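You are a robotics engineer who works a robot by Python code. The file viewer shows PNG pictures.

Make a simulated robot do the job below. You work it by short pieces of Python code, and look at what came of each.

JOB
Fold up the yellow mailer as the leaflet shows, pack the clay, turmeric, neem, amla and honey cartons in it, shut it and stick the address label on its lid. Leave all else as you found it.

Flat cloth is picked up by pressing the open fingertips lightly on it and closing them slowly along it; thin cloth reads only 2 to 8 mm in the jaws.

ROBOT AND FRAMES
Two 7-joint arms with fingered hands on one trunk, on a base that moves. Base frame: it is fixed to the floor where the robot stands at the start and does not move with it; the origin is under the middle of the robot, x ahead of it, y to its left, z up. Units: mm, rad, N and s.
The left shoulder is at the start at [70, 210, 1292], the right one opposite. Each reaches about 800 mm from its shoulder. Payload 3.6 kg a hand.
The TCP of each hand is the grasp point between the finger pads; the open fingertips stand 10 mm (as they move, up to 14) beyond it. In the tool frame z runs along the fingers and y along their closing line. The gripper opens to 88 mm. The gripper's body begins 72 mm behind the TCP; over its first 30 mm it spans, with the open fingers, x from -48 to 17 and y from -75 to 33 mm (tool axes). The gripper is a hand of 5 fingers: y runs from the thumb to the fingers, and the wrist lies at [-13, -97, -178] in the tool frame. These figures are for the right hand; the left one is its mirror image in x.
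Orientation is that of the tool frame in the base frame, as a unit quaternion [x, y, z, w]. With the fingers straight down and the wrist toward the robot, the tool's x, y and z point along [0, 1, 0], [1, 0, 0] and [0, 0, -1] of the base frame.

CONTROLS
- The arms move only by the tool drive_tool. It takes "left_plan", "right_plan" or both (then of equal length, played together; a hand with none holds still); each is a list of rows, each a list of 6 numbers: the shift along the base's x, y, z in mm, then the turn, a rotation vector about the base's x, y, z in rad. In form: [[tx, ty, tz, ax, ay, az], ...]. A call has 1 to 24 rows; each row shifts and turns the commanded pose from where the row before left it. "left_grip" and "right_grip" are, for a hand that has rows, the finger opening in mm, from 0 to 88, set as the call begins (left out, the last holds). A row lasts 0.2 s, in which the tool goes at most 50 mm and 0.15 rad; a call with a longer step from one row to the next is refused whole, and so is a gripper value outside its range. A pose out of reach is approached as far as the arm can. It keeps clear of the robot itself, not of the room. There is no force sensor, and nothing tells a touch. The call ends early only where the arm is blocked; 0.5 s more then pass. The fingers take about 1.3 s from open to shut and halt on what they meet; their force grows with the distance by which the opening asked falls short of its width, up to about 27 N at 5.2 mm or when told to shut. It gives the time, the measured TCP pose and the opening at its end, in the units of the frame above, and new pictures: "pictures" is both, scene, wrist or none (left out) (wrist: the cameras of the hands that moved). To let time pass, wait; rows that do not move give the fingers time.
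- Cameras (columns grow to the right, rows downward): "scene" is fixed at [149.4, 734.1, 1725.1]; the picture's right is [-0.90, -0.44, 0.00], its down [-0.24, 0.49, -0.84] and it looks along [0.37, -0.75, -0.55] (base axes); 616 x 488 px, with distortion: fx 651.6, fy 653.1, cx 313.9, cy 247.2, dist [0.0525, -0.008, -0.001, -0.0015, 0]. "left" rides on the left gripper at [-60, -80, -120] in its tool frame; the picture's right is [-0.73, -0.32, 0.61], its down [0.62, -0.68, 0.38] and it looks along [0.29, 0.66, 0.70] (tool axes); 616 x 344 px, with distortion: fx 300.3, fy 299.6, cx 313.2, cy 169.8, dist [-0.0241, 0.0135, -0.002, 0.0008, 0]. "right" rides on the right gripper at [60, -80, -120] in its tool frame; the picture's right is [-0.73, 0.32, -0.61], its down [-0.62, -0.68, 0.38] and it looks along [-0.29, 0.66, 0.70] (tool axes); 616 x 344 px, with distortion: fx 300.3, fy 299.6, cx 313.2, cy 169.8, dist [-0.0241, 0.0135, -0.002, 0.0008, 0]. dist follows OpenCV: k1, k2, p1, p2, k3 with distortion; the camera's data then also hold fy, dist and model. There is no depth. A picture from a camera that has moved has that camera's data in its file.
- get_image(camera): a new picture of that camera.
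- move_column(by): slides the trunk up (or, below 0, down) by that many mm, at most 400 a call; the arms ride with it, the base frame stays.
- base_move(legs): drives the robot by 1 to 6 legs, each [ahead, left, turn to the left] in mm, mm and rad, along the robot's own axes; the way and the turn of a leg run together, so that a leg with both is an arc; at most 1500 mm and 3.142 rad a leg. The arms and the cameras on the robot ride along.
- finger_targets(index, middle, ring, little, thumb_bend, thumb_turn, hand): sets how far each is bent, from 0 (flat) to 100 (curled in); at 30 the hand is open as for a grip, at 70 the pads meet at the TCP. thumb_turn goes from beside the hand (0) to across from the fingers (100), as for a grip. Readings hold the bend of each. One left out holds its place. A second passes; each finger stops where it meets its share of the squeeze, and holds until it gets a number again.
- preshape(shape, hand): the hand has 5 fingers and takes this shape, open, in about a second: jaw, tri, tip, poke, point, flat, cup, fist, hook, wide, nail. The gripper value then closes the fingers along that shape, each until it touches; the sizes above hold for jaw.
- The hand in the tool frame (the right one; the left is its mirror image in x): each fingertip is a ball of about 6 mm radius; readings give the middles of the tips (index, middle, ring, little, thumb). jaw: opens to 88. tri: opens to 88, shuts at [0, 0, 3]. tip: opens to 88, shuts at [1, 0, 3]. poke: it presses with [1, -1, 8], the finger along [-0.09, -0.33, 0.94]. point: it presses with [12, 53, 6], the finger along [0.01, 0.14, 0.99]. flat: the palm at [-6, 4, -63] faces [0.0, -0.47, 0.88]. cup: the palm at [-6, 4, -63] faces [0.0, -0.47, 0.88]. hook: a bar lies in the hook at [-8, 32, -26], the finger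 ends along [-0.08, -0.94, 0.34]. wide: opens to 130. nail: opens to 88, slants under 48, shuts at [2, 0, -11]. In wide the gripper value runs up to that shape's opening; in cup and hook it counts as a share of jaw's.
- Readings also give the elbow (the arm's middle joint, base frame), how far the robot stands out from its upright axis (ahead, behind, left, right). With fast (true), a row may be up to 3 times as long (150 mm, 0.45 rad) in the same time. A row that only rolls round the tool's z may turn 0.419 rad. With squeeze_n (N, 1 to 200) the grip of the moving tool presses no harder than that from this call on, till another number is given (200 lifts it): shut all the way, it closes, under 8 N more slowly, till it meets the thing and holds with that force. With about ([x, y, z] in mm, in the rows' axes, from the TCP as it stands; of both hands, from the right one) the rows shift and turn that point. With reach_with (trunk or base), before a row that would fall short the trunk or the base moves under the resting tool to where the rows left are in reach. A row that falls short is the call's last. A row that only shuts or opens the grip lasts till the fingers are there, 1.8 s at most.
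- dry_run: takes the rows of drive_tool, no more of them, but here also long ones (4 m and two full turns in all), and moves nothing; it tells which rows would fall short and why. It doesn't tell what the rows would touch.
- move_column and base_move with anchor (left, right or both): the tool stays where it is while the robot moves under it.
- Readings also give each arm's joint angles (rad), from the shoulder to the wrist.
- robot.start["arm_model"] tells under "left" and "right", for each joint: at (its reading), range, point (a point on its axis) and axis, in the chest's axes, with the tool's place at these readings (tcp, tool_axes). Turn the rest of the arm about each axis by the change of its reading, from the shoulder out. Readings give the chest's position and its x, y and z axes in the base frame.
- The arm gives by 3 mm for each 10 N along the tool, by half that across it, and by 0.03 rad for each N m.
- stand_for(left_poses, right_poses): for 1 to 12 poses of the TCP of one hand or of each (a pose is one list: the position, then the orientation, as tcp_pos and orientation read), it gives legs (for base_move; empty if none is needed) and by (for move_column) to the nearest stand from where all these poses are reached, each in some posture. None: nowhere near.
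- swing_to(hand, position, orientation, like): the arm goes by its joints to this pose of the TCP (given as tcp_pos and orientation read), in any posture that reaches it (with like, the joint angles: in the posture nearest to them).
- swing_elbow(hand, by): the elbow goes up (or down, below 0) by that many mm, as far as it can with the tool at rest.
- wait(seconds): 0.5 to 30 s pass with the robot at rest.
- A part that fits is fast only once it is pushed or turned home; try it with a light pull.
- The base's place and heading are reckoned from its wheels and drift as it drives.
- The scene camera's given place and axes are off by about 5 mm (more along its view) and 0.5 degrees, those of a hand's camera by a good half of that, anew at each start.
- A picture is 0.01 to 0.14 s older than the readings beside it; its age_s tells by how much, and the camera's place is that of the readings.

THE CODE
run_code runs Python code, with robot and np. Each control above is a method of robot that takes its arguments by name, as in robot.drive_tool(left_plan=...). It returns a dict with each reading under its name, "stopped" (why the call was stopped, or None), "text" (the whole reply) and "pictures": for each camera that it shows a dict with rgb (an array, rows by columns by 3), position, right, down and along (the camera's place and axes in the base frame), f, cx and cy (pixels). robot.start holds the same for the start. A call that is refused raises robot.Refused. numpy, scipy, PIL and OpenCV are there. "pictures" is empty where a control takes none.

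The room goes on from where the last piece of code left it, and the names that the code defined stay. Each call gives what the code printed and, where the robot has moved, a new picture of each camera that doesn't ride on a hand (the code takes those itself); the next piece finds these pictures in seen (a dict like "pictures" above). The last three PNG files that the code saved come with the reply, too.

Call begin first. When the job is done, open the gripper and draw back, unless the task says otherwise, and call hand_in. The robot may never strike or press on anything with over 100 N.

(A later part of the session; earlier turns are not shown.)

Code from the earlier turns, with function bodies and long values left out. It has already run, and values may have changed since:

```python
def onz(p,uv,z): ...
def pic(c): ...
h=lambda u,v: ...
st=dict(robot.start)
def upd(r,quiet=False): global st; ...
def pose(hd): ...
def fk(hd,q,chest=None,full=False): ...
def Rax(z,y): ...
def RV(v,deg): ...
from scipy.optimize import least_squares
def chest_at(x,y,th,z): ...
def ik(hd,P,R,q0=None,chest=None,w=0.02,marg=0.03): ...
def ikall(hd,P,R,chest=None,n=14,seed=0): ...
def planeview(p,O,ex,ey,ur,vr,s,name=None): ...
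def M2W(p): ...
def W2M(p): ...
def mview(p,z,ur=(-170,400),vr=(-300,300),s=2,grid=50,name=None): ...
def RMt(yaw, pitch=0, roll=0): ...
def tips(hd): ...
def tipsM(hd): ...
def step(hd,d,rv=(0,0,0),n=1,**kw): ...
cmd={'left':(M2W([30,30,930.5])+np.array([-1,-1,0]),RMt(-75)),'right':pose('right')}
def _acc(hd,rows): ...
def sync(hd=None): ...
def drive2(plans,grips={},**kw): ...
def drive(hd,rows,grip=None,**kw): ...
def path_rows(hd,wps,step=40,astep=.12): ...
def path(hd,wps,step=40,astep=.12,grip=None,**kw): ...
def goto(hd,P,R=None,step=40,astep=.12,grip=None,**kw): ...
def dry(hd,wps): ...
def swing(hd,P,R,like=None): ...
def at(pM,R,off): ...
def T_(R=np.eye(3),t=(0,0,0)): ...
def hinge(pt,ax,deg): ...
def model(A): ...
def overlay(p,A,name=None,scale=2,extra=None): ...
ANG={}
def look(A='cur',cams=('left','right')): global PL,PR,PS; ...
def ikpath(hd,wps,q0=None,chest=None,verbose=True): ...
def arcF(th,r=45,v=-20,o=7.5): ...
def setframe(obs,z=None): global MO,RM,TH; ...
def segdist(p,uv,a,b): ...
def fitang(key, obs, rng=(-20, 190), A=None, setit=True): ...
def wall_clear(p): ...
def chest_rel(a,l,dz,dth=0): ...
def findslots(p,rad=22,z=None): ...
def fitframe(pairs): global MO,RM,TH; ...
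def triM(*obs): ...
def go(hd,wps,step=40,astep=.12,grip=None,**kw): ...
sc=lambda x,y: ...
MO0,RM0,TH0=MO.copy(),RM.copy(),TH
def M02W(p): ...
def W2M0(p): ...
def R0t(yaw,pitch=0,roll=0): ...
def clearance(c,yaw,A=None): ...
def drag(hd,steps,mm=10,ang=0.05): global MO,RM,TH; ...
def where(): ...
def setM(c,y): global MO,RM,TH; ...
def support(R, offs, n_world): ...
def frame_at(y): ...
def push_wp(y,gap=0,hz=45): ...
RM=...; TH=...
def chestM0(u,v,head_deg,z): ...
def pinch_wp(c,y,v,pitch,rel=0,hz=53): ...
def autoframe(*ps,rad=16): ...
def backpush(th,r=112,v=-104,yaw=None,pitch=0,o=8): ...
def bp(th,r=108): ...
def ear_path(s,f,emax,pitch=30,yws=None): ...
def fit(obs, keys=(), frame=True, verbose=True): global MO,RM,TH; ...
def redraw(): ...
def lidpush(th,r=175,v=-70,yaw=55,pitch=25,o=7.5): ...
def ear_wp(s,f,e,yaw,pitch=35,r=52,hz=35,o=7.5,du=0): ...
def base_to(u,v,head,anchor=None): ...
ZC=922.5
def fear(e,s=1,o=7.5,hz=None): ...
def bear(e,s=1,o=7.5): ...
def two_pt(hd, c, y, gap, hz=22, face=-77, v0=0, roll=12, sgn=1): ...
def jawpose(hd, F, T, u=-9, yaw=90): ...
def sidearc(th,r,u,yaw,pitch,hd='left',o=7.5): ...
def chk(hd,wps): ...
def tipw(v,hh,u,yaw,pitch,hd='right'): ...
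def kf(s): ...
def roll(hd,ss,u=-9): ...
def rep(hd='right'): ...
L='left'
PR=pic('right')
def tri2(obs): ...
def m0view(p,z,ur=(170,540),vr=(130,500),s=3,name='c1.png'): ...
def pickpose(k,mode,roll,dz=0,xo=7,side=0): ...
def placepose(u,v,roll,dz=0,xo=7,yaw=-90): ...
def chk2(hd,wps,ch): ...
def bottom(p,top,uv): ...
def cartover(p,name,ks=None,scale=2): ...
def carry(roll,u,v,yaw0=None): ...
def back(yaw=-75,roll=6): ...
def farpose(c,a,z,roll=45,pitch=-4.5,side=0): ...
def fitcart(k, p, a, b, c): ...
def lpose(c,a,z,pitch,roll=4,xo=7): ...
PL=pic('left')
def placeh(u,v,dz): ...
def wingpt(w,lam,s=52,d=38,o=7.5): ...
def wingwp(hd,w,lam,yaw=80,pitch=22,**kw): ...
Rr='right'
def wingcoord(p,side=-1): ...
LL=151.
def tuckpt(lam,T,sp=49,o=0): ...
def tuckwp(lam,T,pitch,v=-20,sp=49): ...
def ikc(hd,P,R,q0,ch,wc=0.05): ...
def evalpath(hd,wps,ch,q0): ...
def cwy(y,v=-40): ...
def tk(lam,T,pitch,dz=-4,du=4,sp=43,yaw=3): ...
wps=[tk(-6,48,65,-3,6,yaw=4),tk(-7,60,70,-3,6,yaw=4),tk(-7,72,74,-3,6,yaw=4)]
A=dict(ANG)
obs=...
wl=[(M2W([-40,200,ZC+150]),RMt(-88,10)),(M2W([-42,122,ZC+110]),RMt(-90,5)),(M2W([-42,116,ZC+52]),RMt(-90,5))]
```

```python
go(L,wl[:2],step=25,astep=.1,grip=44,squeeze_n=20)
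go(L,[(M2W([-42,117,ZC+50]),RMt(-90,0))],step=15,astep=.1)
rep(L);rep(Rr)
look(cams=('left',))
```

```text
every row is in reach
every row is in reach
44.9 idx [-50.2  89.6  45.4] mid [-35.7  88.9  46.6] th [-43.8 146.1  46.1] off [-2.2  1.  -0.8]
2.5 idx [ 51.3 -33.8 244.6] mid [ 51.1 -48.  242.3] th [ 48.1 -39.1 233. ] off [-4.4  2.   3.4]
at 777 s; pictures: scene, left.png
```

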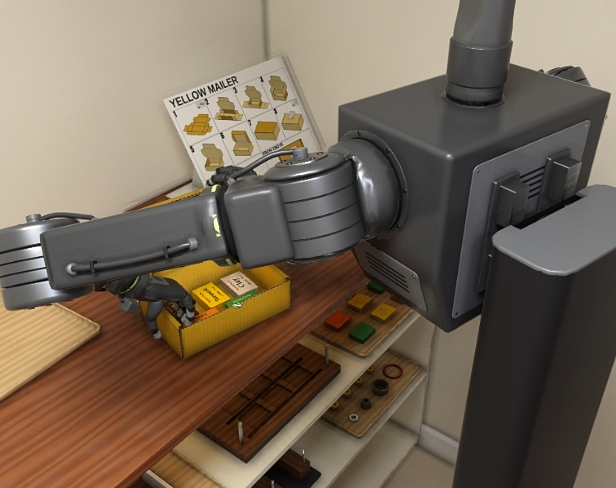

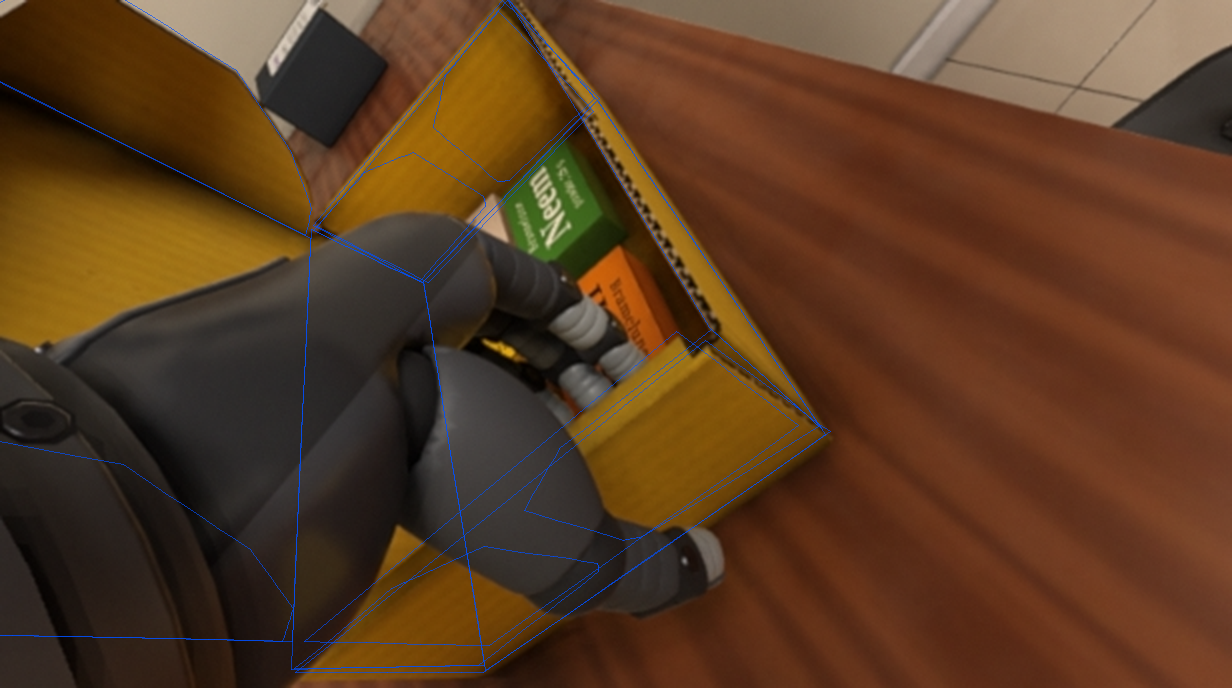

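```python
step(L,[0,0,0],n=2,grip=3,squeeze_n=20)
rep(L)
piv=M2W([78,-118,0]);n=12;ang=11.0
def rigid_rows(hd,piv,ang,n,rot=1.0,shift=(0,0,0)):
    P,R=cmd[hd];rows=[];Pp=P.copy()
    for k in range(1,n+1):
        Pk=piv+RV([0,0,1],ang*k/n)@(P-piv)+np.array(shift)*k/n
        rows.append([*map(float,Pk-Pp),0.,0.,float(np.radians(ang*rot/n))]);Pp=Pk
    return rows
pl={L:rigid_rows(L,piv,ang,n),Rr:rigid_rows(Rr,piv,ang,n,rot=0.3)}
print(robot.dry_run(left_plan=pl[L],right_plan=pl[Rr])['text'][:200])
drive2(pl)
c=W2M0(piv+RV([0,0,1],ang)@(M2W([0,0,0])-piv))[:2];setM(c,-19.4+ang);where()
rep(L);rep(Rr);look(cams=('left','right'))
```

```text
5.3 idx [-48.7 108.9  46.6] mid [-35.6 108.3  46.6] th [-44.  125.9  47.4] off [-2.9 -1.1 -0.6]
every row is in reach
left fingertips at the last pose, as now bent (base frame): [[711.0, 22.0, 970.0], [723.0, 17.0, 970.0], [737.0, 14.0, 972.0], [750.0, 11.0, 982.0], [719.0, 37.0, 971.0]]
right f
right off cmd by (M) [-5.2  2.1  4. ] 0.009
centre M0 [36.1 25.9] yaw -8.4
5.3 idx [-48.1 109.1  45.7] mid [-34.1 108.8  46.7] th [-44.5 127.8  47.5] off [-1.5 -0.7 -0.5]
1.3 idx [ 50.3 -33.8 242.4] mid [ 50.5 -47.6 242.2] th [ 47.  -39.  232.2] off [-4.7  3.1  4. ]
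at 783 s; pictures: scene, left.png, right.png
```

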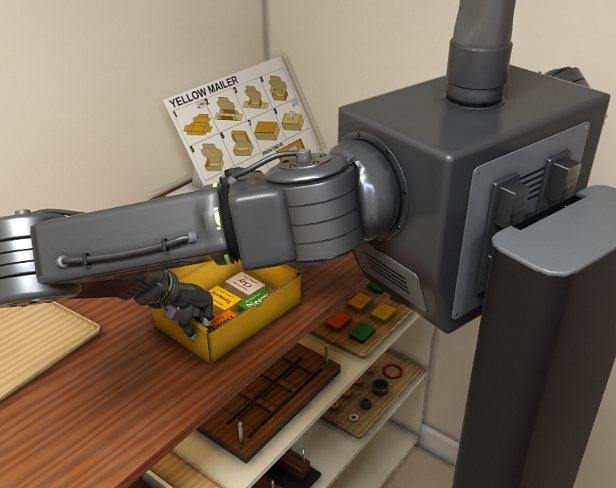

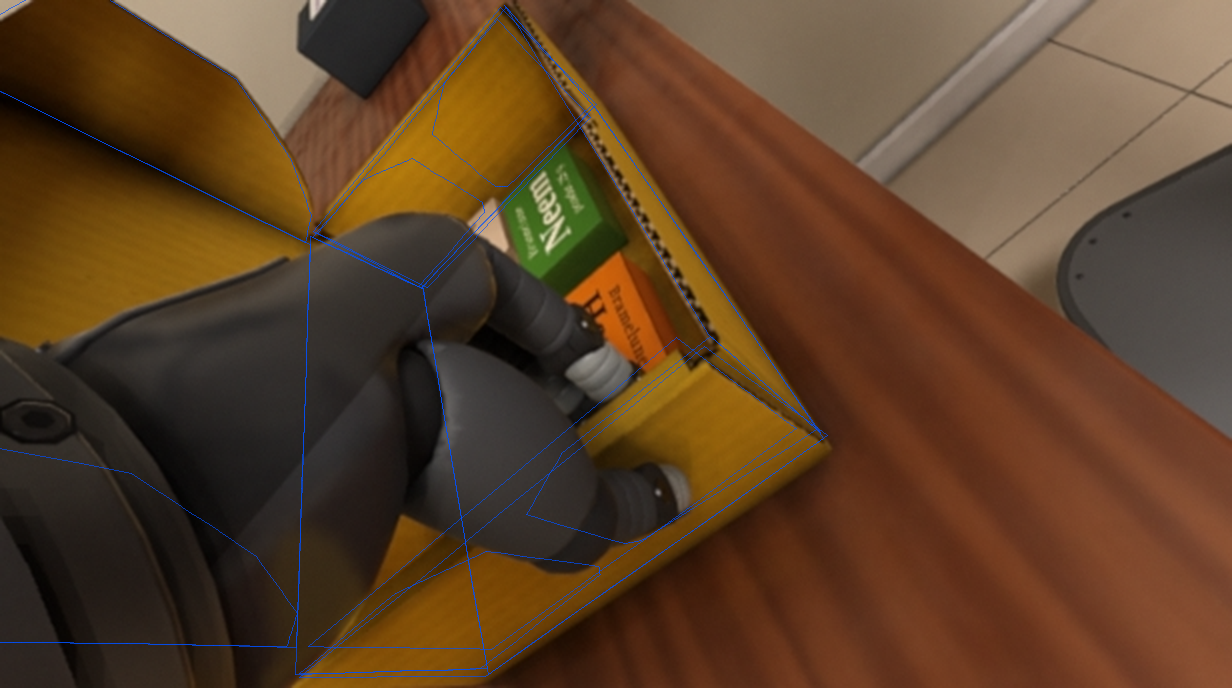

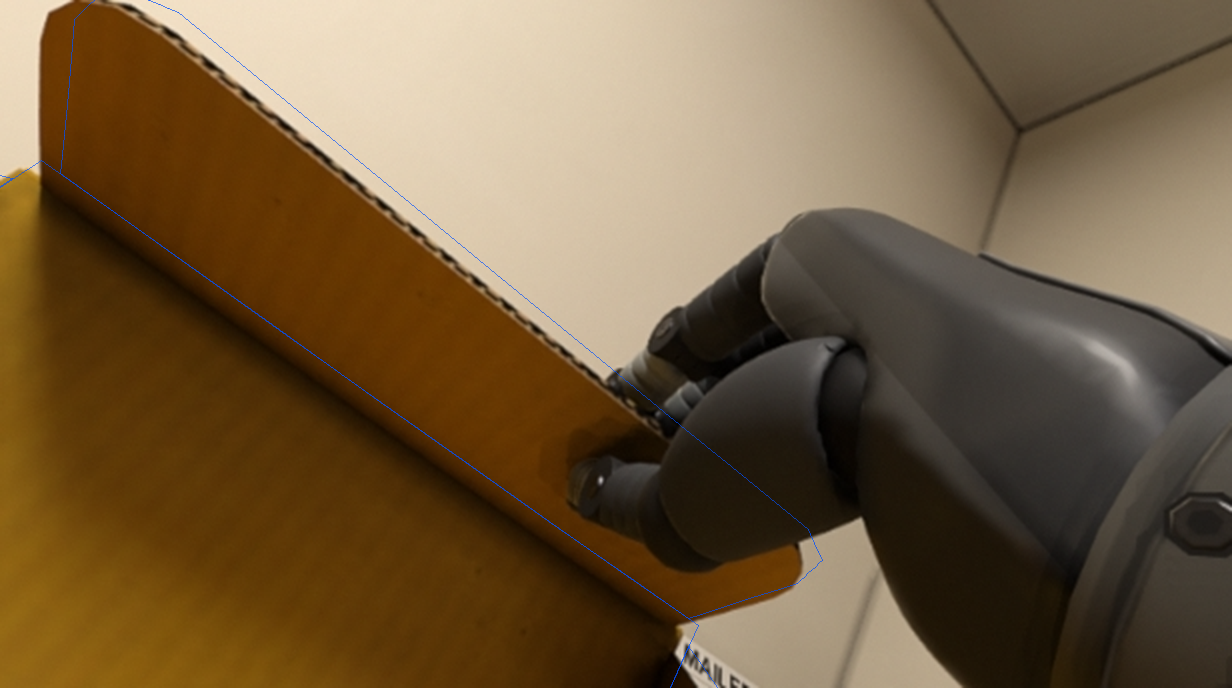

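```python
wps=[tk(-3,80,76,-4,4.5,yaw=2),tk(-4,90,77,-4,4.5,yaw=2),tk(-5,99,78,-4,4.5,yaw=2)]
go(Rr,wps,step=3,astep=.04)
rep(Rr);rep(L)
A=dict(ANG);A.update(L=-2,T=99)
look(A,cams=('left','right'))
```

```text
every row is in reach
right off cmd by (M) [-6.1  3.4  2.9] 0.009
0.2 idx [ 48.6 -33.2 219.7] mid [ 48.9 -47.2 219.8] th [ 45.5 -38.6 208.8] off [-6.1  3.4  2.9]
5.0 idx [-48.3 108.7  46. ] mid [-34.3 108.4  47. ] th [-44.7 127.4  47.8] off [-1.7 -1.1 -0.2]
at 785 s; pictures: scene, left.png, right.png
```

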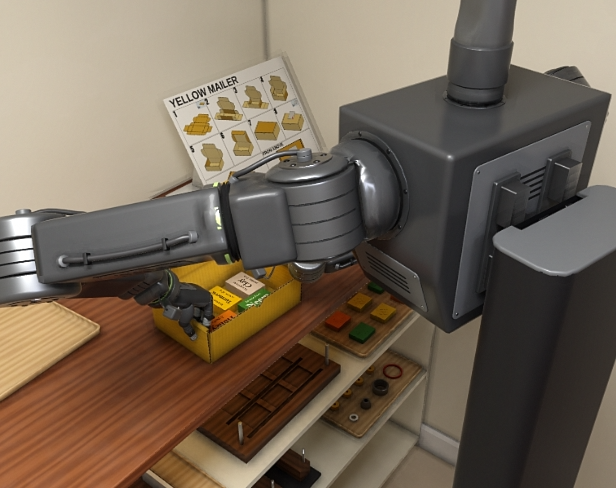

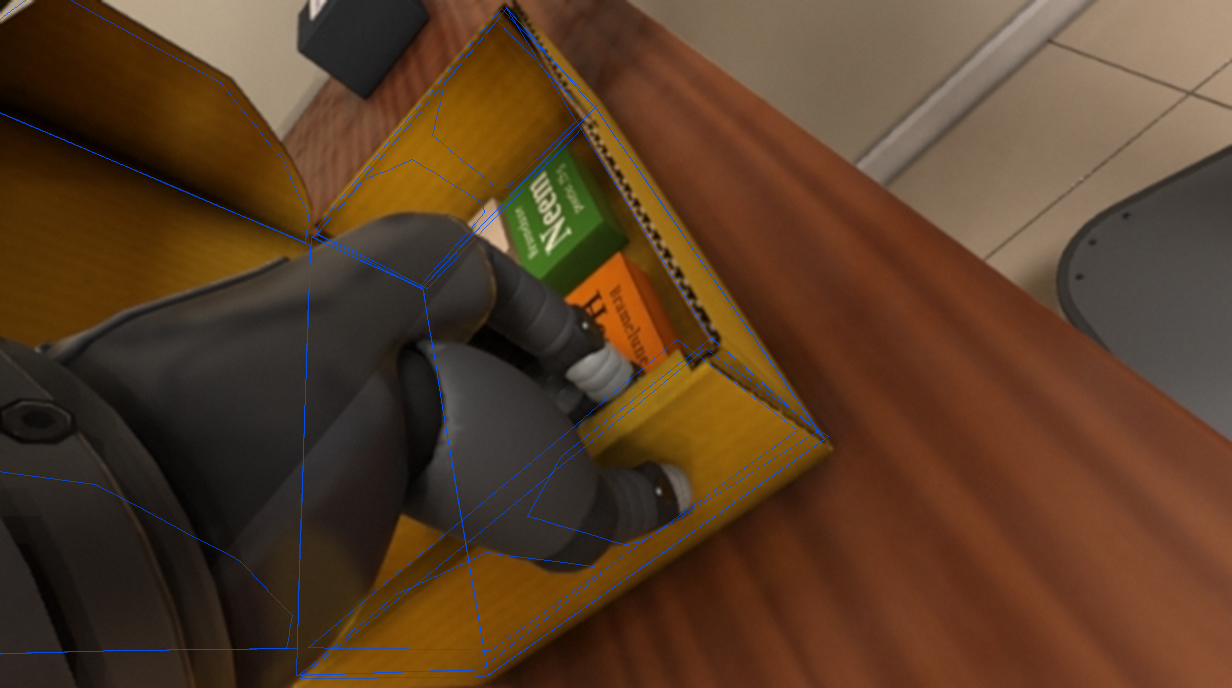

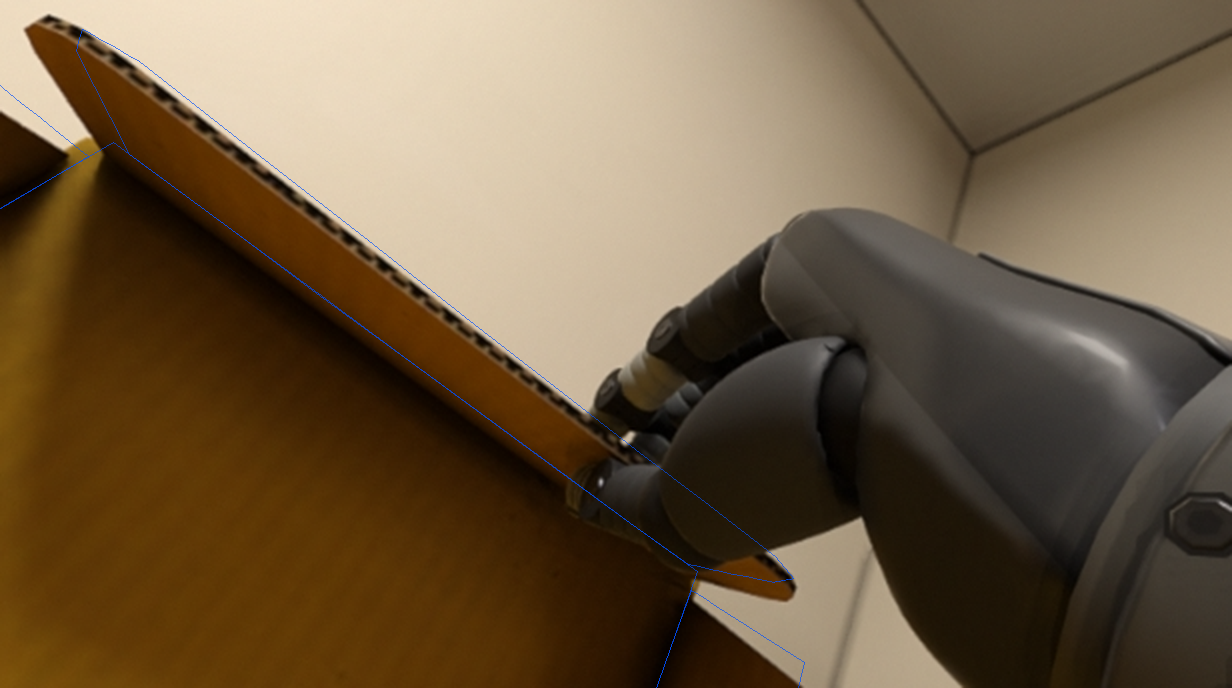

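```python
wps=[tk(-4,85,76,-4,4.5,yaw=2),tk(-4,72,73,-3,4.5,yaw=2),tk(-4,63,70,-3,4.5,yaw=2)]
go(Rr,wps,step=4,astep=.04)
step(Rr,[0,0,0],n=2,grip=44,squeeze_n=200)
rep(Rr)
P,R=cmd[Rr]
go(Rr,[(P+RM@np.array([-45,0,18.]),RMt(2,64)),(P+RM@np.array([-85,-10,35.]),RMt(2,50))],step=15,astep=.08)
rep(Rr)
ANG.update(L=-2,T=63)
look()
```

```text
every row is in reach
right off cmd by (M) [-4.3  1.5  0.2] 0.005
right off cmd by (M) [-4.2  1.4  0.3] 0.003
44.2 idx [ 63.6 -33.8 267.1] mid [ 63.8 -48.2 266.5] th [ 43.9 -40.2 213.3] off [-4.2  1.4  0.3]
every row is in reach
44.2 idx [-12.8 -44.3 296.1] mid [-12.8 -58.7 295.7] th [-49.6 -51.5 252.3] off [-3.3  0.6  0.1]
at 791 s; pictures: scene, left.png, right.png
```

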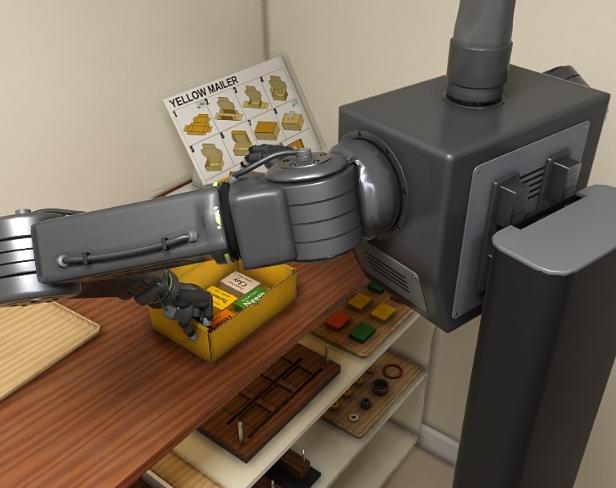

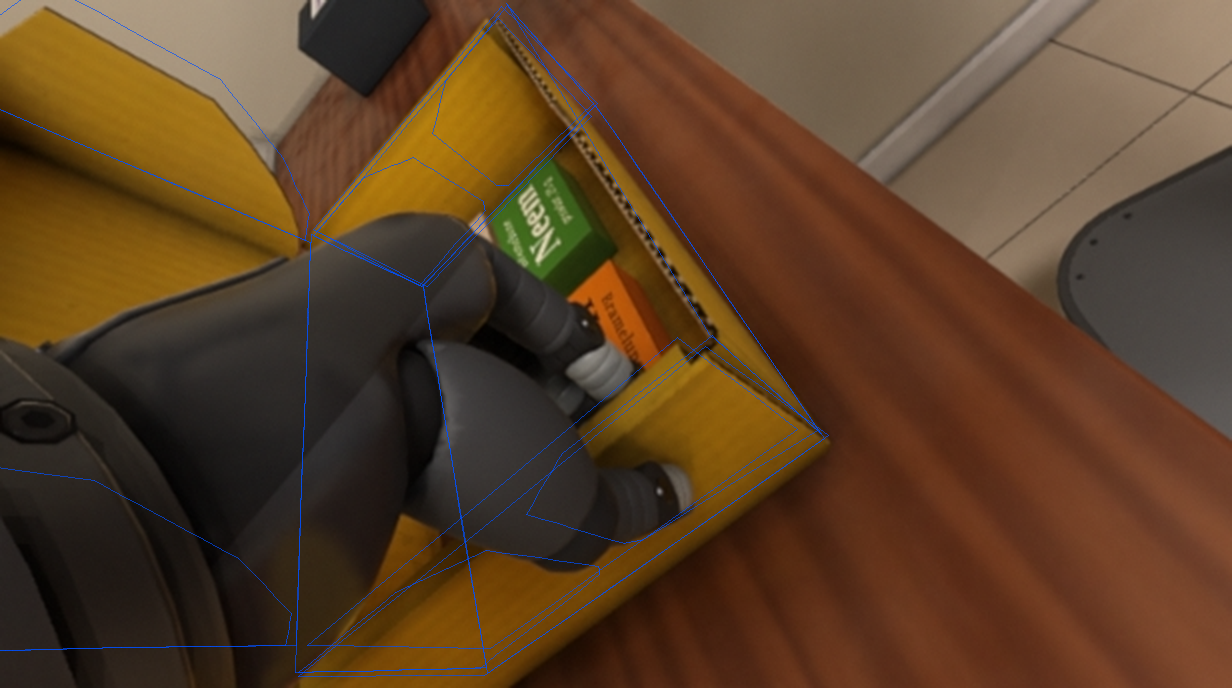

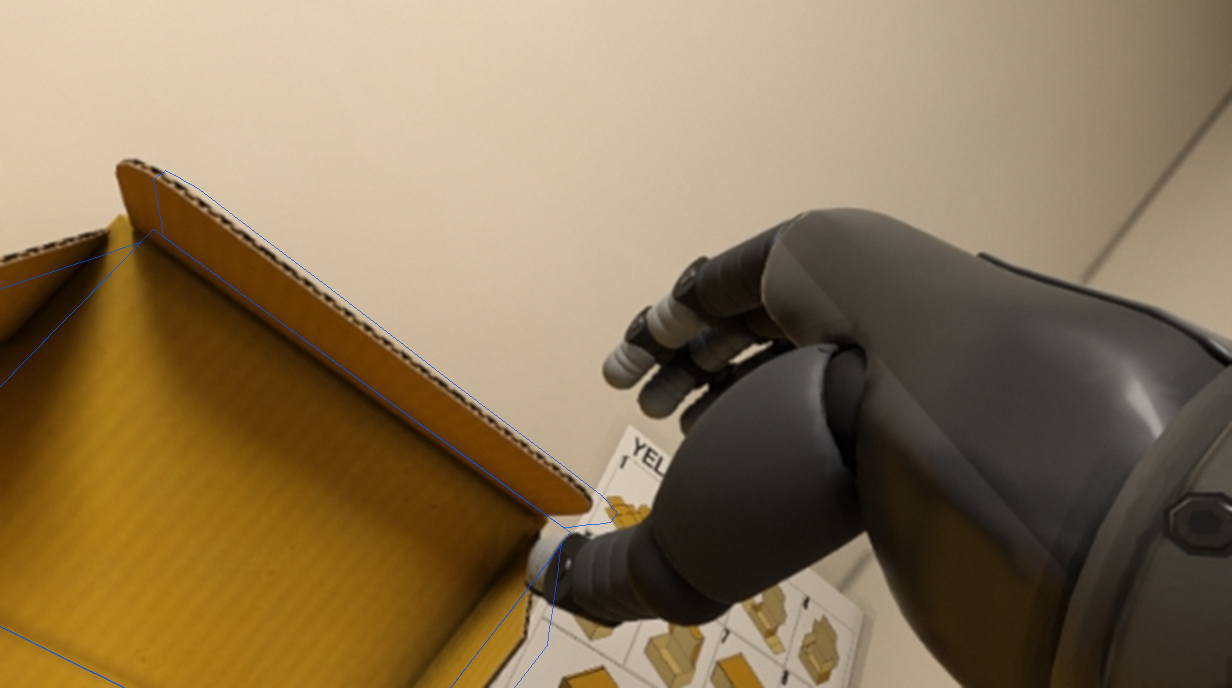

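```python
step(L,[0,0,0],n=2,grip=40,squeeze_n=200)
go(L,[(M2W([-45,120,ZC+110]),RMt(-90,5)),(M2W([-40,230,ZC+150]),RMt(-90,14)),(M2W([100,270,ZC+170]),RMt(-90,18))],step=25,astep=.1)
go(Rr,[(M2W([-70,-110,ZC+290]),RMt(12,22))],step=25,astep=.08)
look()
```

```text
every row is in reach
right hand would fall short: row 1 (row 1: joint 6 at its end (1 is at the shoulder); short by 24.0 mm and 0.157 rad; another posture of the arm reaches the last pose; with reach_with the robot looks for a place from which the rows are in reach)
Traceback (most recent call last):
  File "code202", line 3, in <module>
    go(Rr,[(M2W([-70,-110,ZC+290]),RMt(12,22))],step=25,astep=.08)
    ~~^^^^^^^^^^^^^^^^^^^^^^^^^^^^^^^^^^^^^^^^^^^^^^^^^^^^^^^^^^^^
  File "code38", line 6, in go
    if not dry(hd,wps[:24]): raise RuntimeError('not in reach')
                             ^^^^^^^^^^^^^^^^^^^^^^^^^^^^^^^^^^
RuntimeError: not in reach
at 797 s; pictures: scene
```

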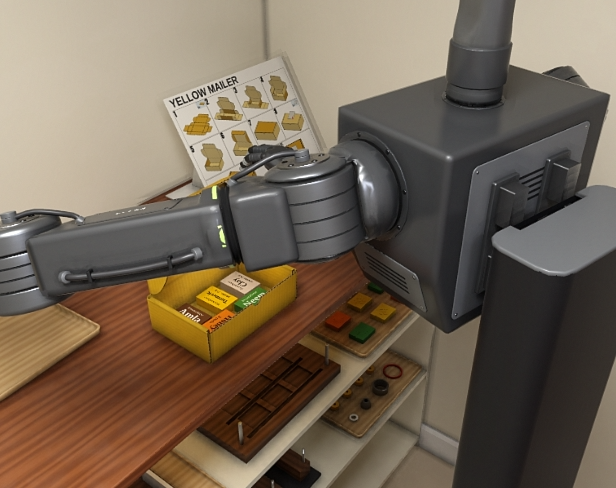

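```python
print(st['right_joint angles'],W2M(st['right_elbow']).round())
for wp in [(M2W([-20,-170,ZC+300]),RMt(25,22)),(M2W([-20,-150,ZC+290]),RMt(30,15)),(M2W([10,-90,ZC+310]),RMt(25,15))]:
    chk(Rr,[wp]);dry(Rr,[wp])
look()
```

```text
[0.557, 0.391, -1.208, 2.238, -0.665, -1.29, 1.129] [-336. -325. 1148.]
[ 0.9   0.89 -0.93  2.2   0.77 -0.96  0.58] 0.0 0.0 elb [-348. -455. 1275.] wr [-156. -248. 1351.] wall 246 442
every row is in reach
[ 0.86  0.74 -0.83  2.12  0.89 -1.14  0.39] 0.0 0.0 elb [-322. -427. 1250.] wr [-135. -231. 1359.] wall 273 458
every row is in reach
[ 0.93  0.47 -0.86  2.03  0.69 -1.33  0.51] 0.0 0.0 elb [-265. -365. 1237.] wr [-111. -160. 1379.] wall 332 527
every row is in reach
at 797 s; pictures: scene, left.png, right.png
```

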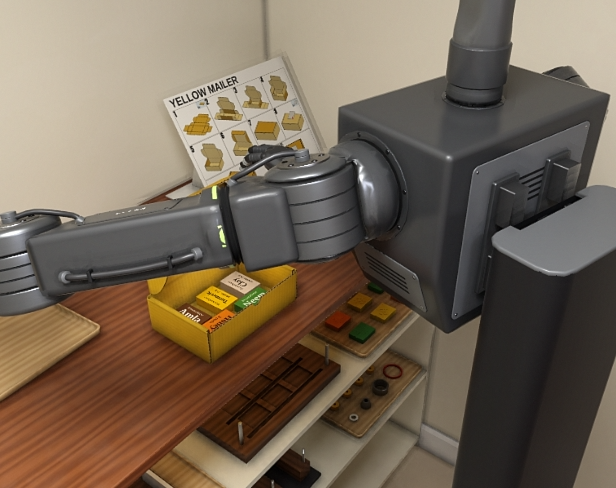

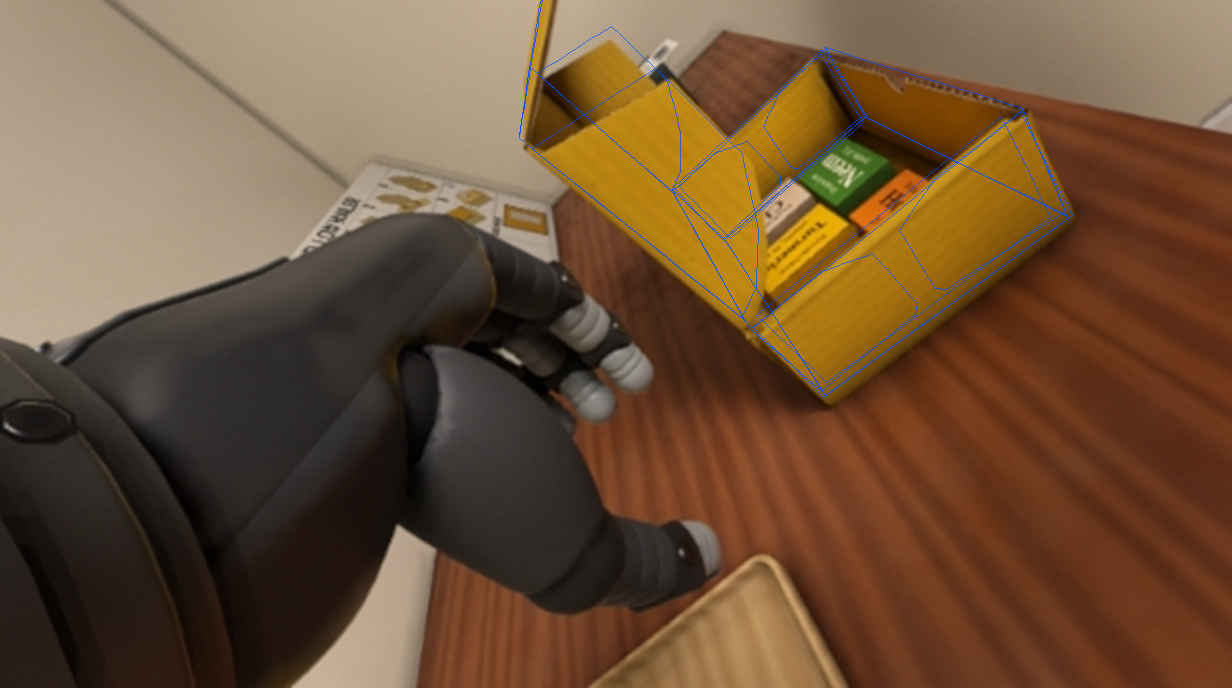

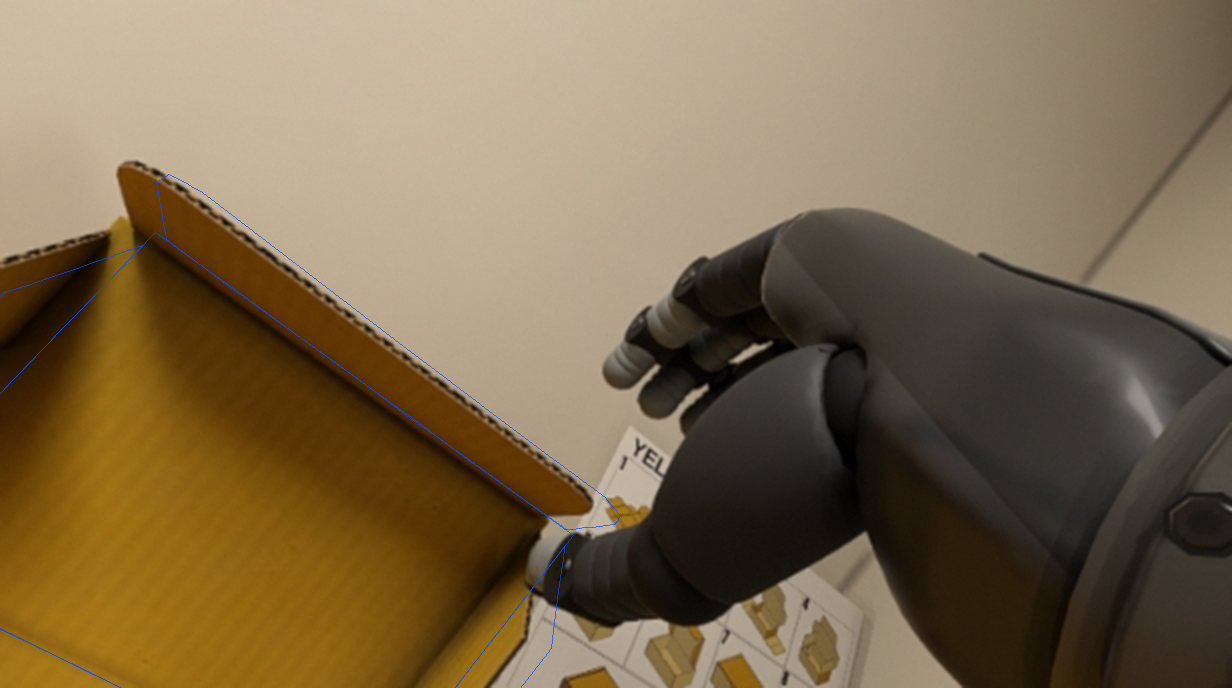

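```python
PR1=PR
go(Rr,[(M2W([-50,-170,ZC+270]),RMt(30,15))],step=25,astep=.08)
look(None,cams=('left','right'))
```

```text
every row is in reach
right off cmd by (M) [-4.  -0.  -1.2] 0.004
at 799 s; pictures: scene, left.png, right.png
```

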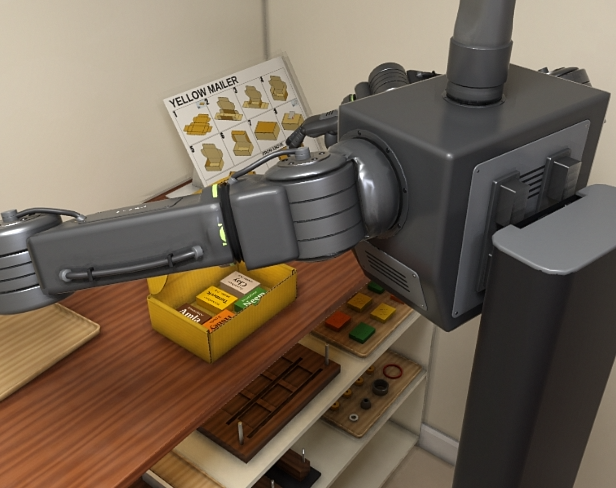

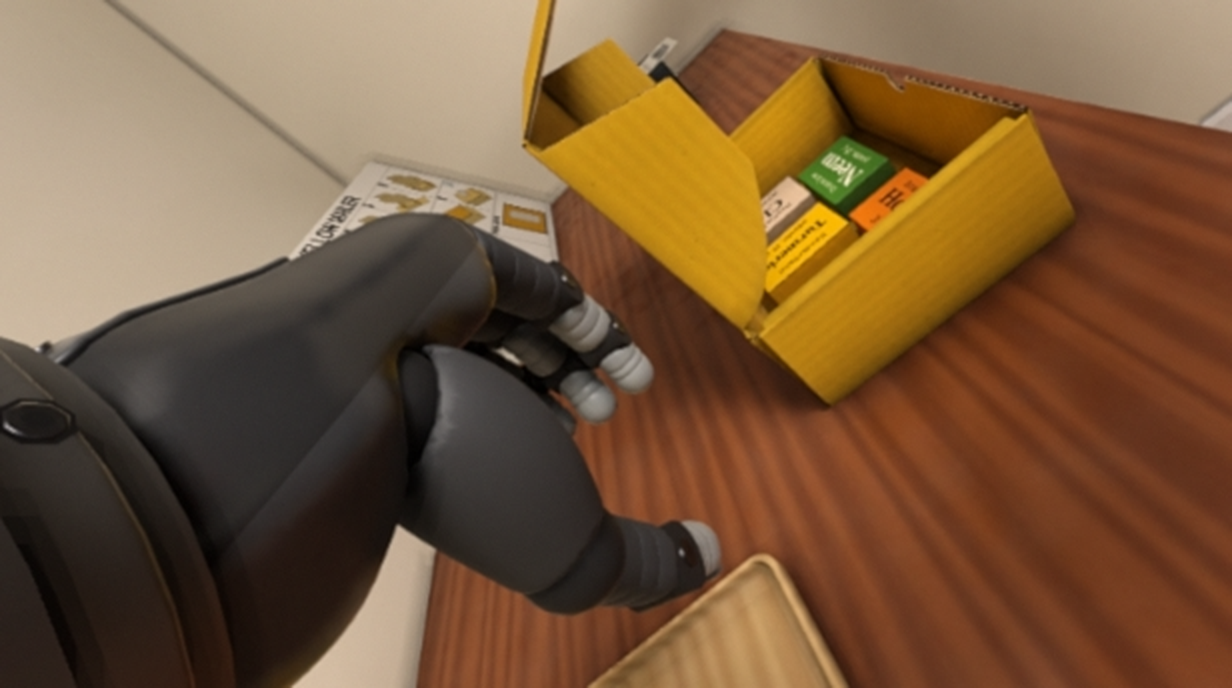

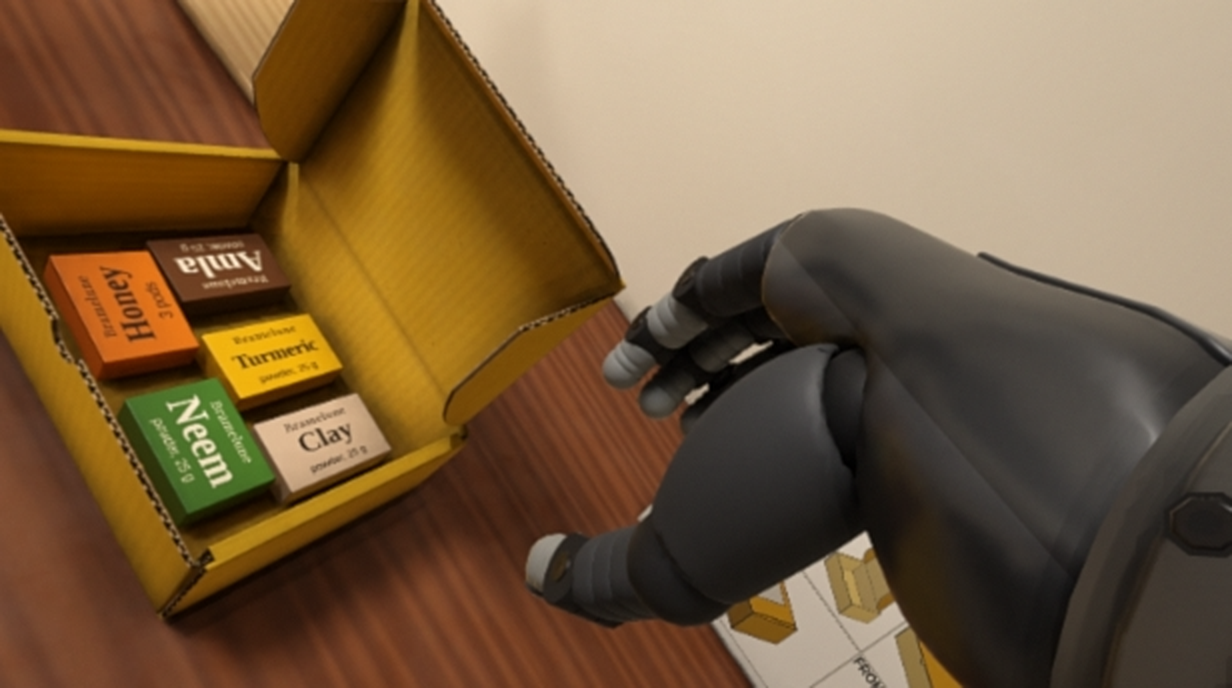

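```python
obs=[(PL,(831,406),(78.5,119.5,-1.5)),(PL,(1075,216),(-78.5,119.5,-1.5)),(PL,(1028,109),('F',3)),(PL,(820,57),('F',2)),(PL,(750,338),('B',3)),(PL,(526,146),('L',3)),
(PL,(669,78),('WL',4)),(PL,(750,158),('WL',3)),(PL,(610,39),('WR',4)),(PL,(547,2),('T',5,6)),
(PR,(163,616),(-78.5,-119.5,-1.5)),(PR,(195,566),('F',2)),(PR,(466,432),('B',2)),(PR,(622,286),('L',2)),(PR,(521,330),('WR',4)),(PR,(449,399),('WR',3)),(PR,(254,80),('WL',3)),(PR,(500,95),('T',4,5)),(PR,(580,210),('T',4,5))]
print(model(ANG)['B'].round(),model(ANG)['WR'].round())
fit(obs,['L','T','WL','WR'],True)
overlay(PL,ANG,'left.png');overlay(PR,ANG,'right.png')
for n,pts in dict(clay=[(250,425),(357,393),(391,449),(284,499)],neem=[(123,399),(217,378),(275,480),(185,520)],honey=[(49,255),(148,251),(198,344),(104,368)],amla=[(146,240),(257,233),(290,286),(180,305)]).items():
    print(n,[W2M(onz(PR,h(*p),943))[:2].round().tolist() for p in pts])
```

```text
[[  77.  116.  922.]
 [  77. -116.  922.]
 [  81. -116.  993.]
 [  81.  116.  993.]] [[  81. -108.  996.]
 [  65. -107. 1004.]
 [  44. -105. 1029.]
 [  26. -104. 1065.]
 [  31. -104. 1122.]
 [  93. -108. 1138.]]
res [3.5 4.6 1.3 1.7 2.1 3.1 3.1 1.3 3.2 0.8 2.6 0.6 3.  1.5 0.9 3.  0.5 0.1 0.6] {'L': -0.4, 'T': 62.3, 'WL': 94.1, 'WR': 91.6}
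centre M0 [42.6 31.6] yaw -6.3
clay [[-7.0, -45.0], [65.0, -46.0], [65.0, -92.0], [-11.0, -94.0]]
neem [[-56.0, -11.0], [-10.0, -11.0], [-10.0, -81.0], [-58.0, -83.0]]
honey [[-53.0, 83.0], [-7.0, 82.0], [-9.0, 13.0], [-56.0, 9.0]]
amla [[-5.0, 90.0], [64.0, 91.0], [64.0, 44.0], [-7.0, 41.0]]
at 799 s; pictures: left.png, right.png
```

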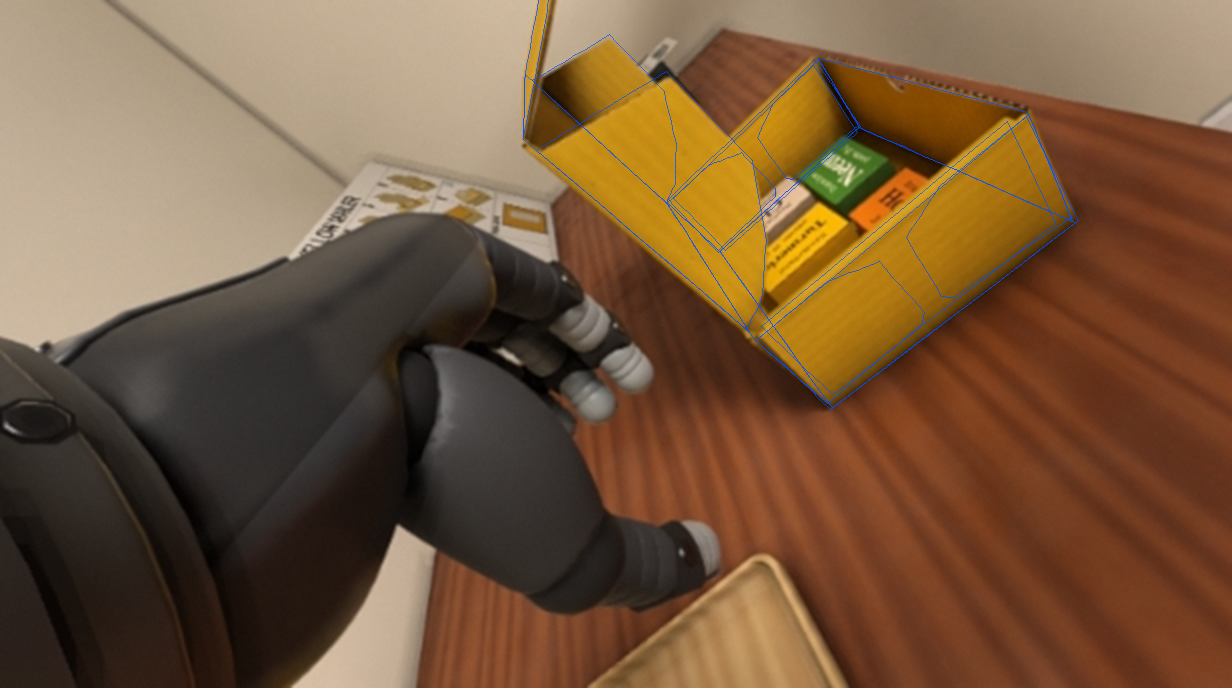

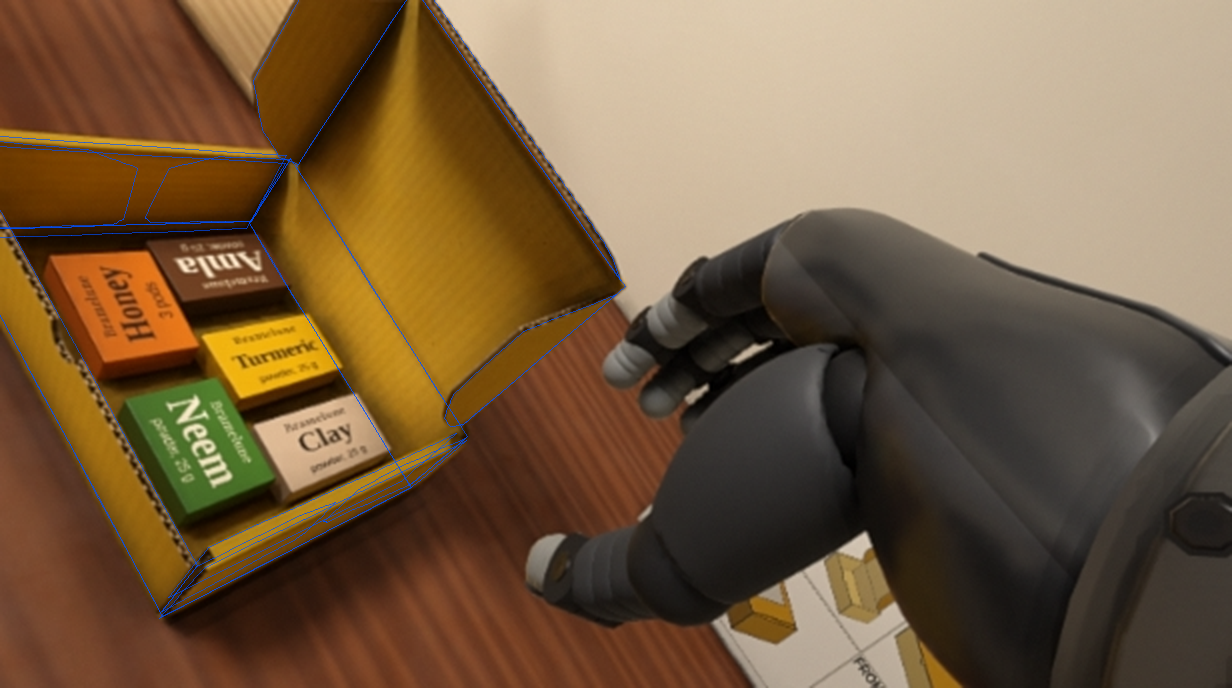

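```python
upd(robot.preshape(shape='wide',hand=Rr))
WT={}
for g in (130,110,90,75,60,45):
    step(Rr,[0,0,0],n=1,grip=g)
    WT[g]=np.array(st['right_fingertips']);print(g,st['right_grip_width'],WT[g].round(1).tolist())
step(Rr,[0,0,0],n=1,grip=130);print(st['right_fingertips'])
```

```text
right off cmd by (M) [-3.8  0.3 -1.3] 0.006
130 130.2 [[5.4, 70.1, -11.9], [-9.3, 70.3, -11.1], [-23.5, 71.4, -13.5], [-38.2, 65.8, -32.3], [-0.6, -71.2, -13.9]]
right off cmd by (M) [-3.8  0.3 -1.3] 0.006
110 110.3 [[6.1, 58.8, -4.0], [-8.5, 59.9, -3.1], [-23.2, 62.4, -6.0], [-36.2, 58.0, -23.5], [-0.5, -60.4, -3.7]]
right off cmd by (M) [-3.8  0.3 -1.3] 0.006
90 89.2 [[4.3, 49.5, 1.3], [-8.7, 51.6, 2.8], [-23.3, 52.3, -1.3], [-35.8, 47.9, -16.1], [0.3, -49.2, 1.3]]
right off cmd by (M) [-3.8  0.3 -1.3] 0.006
75 73.5 [[5.0, 39.1, 4.0], [-8.8, 40.5, 3.5], [-23.6, 44.3, -0.3], [-34.8, 40.3, -12.3], [0.3, -36.9, 4.2]]
right off cmd by (M) [-3.8  0.3 -1.3] 0.006
60 61.3 [[6.0, 35.8, 3.7], [-8.3, 36.9, 3.4], [-23.2, 36.3, -0.2], [-35.8, 37.8, -11.2], [0.1, -35.8, 3.1]]
right off cmd by (M) [-3.8  0.3 -1.3] 0.006
45 43.3 [[4.8, 28.5, 3.1], [-9.8, 27.7, 2.7], [-23.0, 29.4, 0.4], [-36.2, 30.3, -10.0], [0.4, -27.9, 2.0]]
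right off cmd by (M) [-3.8  0.3 -1.3] 0.006
[[5.4, 70.0, -12.1], [-9.6, 71.0, -11.4], [-23.3, 71.8, -13.2], [-39.0, 66.4, -32.8], [0.7, -70.3, -12.6]]
at 809 s; pictures: scene
```

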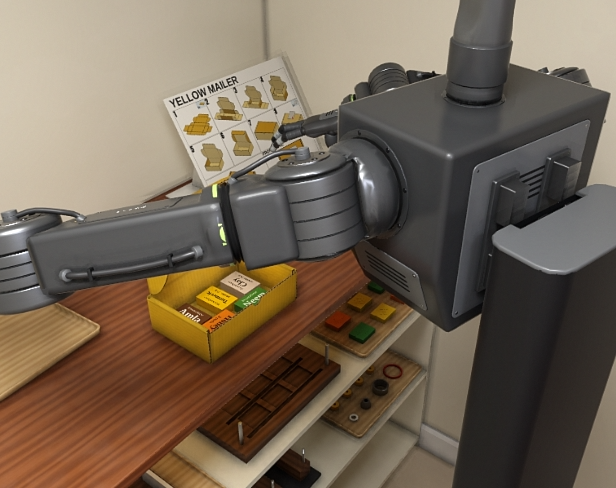

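```python
_g=[45,60,75,90,110,130];_z=[2.8,3.5,3.5,1.3,-4,-12]
def IT(g):return np.array([5.5,g/2+5.0,np.interp(g,_g,_z)])
def TT(g):return np.array([0.,-g/2-5.5,np.interp(g,_g,_z)])
HU=80.7
def lidpt(th,a,o=7.5,v=0):
    t=np.radians(th);return np.array([HU-(LL-a)*np.cos(t)+o*np.sin(t),v,ZC+71+(LL-a)*np.sin(t)+o*np.cos(t)])
def tuckout(th,T,s,o=7.5,v=0):
    b=np.radians(th-T);return lidpt(th,0,0,v)+np.array([-s*np.cos(b)+o*np.sin(b),0,s*np.sin(b)+o*np.cos(b)])
YW=18
def lw(th,a,pitch,g=110,v=15,o=7.5):return at(lidpt(th,a,o,v),RMt(YW,pitch),IT(g))
def cgrip(th,T,a,s,vt=-5):
    F=lidpt(th,a);Tm=tuckout(th,T,s,v=vt)
    def f(x):
        d=RM.T@RMt(YW,x[0])@(IT(x[1])-TT(x[1]));return (d-(F-Tm))[[0,2]]
    x=least_squares(f,[10,70]).x
    return at(Tm,RMt(YW,x[0]),TT(x[1])),x
pre=[at([20,-40,ZC+305],RMt(25,12),IT(110)),at([115,15,ZC+295],RMt(YW,5),IT(110)),at([112,15,ZC+208],RMt(YW,2),IT(110))]
p1=[lw(93,14,2),lw(80,17,2),lw(65,22,1),lw(50,28,0),lw(40,34,0),lw(32,40,0)]
p2=[]
for a in[(31,62,42,44),(30,75,46,42),(29,90,50,40),(28.5,103,54,39),(20,103,54,39)]:
    w,x=cgrip(*a);p2.append(w);print(a,x.round(1))
p3=[lw(10,25,12,100),lw(0,20,12,100)]
chk(Rr,pre+p1+p2+p3);dry(Rr,pre+p1+p2+p3)
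cb=W2M0(M2W([0,0,0]))[:2];yb=np.degrees(TH-TH0)
wb=[(M2W([135,120,ZC+130]),RMt(-90,10)),two_pt(L,cb,yb,15,hz=90,face=81,v0=15),two_pt(L,cb,yb,0,hz=50,face=81,v0=15)]
chk(L,wb);dry(L,wb)
```

```text
(31, 62, 42, 44) [ 0.7 76.9]
(30, 75, 46, 42) [ 5.3 74.3]
(29, 90, 50, 40) [ 9.8 69.6]
(28.5, 103, 54, 39) [12.5 65.3]
(20, 103, 54, 39) [20.5 64.9]
[ 1.05  0.52 -1.09  2.1   0.71 -1.29  0.7 ] 0.0 0.0 elb [-277. -377. 1264.] wr [-144. -137. 1365.] wall 316 553
[ 1.2   0.15 -1.14  1.57  0.71 -1.34  0.69] 0.0 0.0 elb [-209. -279. 1290.] wr [ -42.  -55. 1377.] wall 412 633
[ 1.08  0.15 -1.22  1.49  0.64 -1.23  0.68] 0.0 0.0 elb [-223. -274. 1255.] wr [ -37.  -53. 1299.] wall 417 635
[ 1.06  0.18 -1.23  1.57  0.62 -1.26  0.72] 0.0 0.0 elb [-229. -283. 1250.] wr [ -54.  -53. 1298.] wall 409 636
[ 1.02  0.23 -1.24  1.71  0.58 -1.31  0.78] 0.0 0.0 elb [-239. -295. 1241.] wr [ -84.  -53. 1295.] wall 397 636
[ 0.98  0.26 -1.27  1.83  0.55 -1.36  0.84] 0.0 0.0 elb [-250. -304. 1230.] wr [-114.  -52. 1285.] wall 388 638
[ 0.93  0.29 -1.3   1.89  0.5  -1.38  0.88] 0.0 0.0 elb [-262. -310. 1217.] wr [-136.  -51. 1266.] wall 382 639
[ 0.89  0.31 -1.33  1.91  0.45 -1.36  0.9 ] 0.0 0.0 elb [-272. -313. 1208.] wr [-148.  -51. 1248.] wall 380 639
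[ 0.86  0.32 -1.35  1.9   0.42 -1.33  0.91] 0.0 0.0 elb [-278. -314. 1201.] wr [-153.  -51. 1233.] wall 379 639
[ 0.88  0.25 -1.35  1.83  0.42 -1.32  0.9 ] 0.0 0.0 elb [-266. -295. 1203.] wr [-139.  -34. 1235.] wall 397 656
[ 0.85  0.28 -1.36  1.84  0.31 -1.25  0.93] 0.0 0.0 elb [-276. -301. 1195.] wr [-149.  -39. 1220.] wall 391 651
[ 0.81  0.3  -1.38  1.85  0.21 -1.18  0.97] 0.0 0.0 elb [-286. -306. 1188.] wr [-156.  -44. 1204.] wall 387 646
[ 0.79  0.31 -1.38  1.84  0.15 -1.13  0.98] 0.0 0.0 elb [-291. -307. 1184.] wr [-158.  -47. 1194.] wall 386 643
[ 0.69  0.35 -1.4   1.84 -0.1  -1.01  1.08] 0.0 0.0 elb [-318. -313. 1164.] wr [-182.  -54. 1157.] wall 381 637
[ 0.67  0.41 -1.43  1.97  0.01 -1.14  1.04] 0.0 0.0 elb [-330. -328. 1164.] wr [-213.  -59. 1164.] wall 366 632
[ 0.63  0.41 -1.45  1.94 -0.05 -1.1   1.07] 0.0 0.0 elb [-340. -326. 1157.] wr [-221.  -59. 1142.] wall 368 632
every row is in reach
[ 1.31  0.72 -1.73  0.91  2.53 -0.99 -1.58] 0.0 0.0 elb [-109.  335. 1320.] wr [ 148.  246. 1211.] wall 1024 930
[ 1.31  0.37 -1.87  0.69  2.47 -1.01 -1.25] 0.0 0.0 elb [ -90.  233. 1305.] wr [ 150.  115. 1185.] wall 922 799
[ 1.23  0.36 -1.86  0.67  2.48 -0.96 -1.3 ] 0.0 0.0 elb [ -97.  229. 1282.] wr [ 135.  115. 1145.] wall 918 799
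every row is in reach
at 809 s; pictures: scene
```

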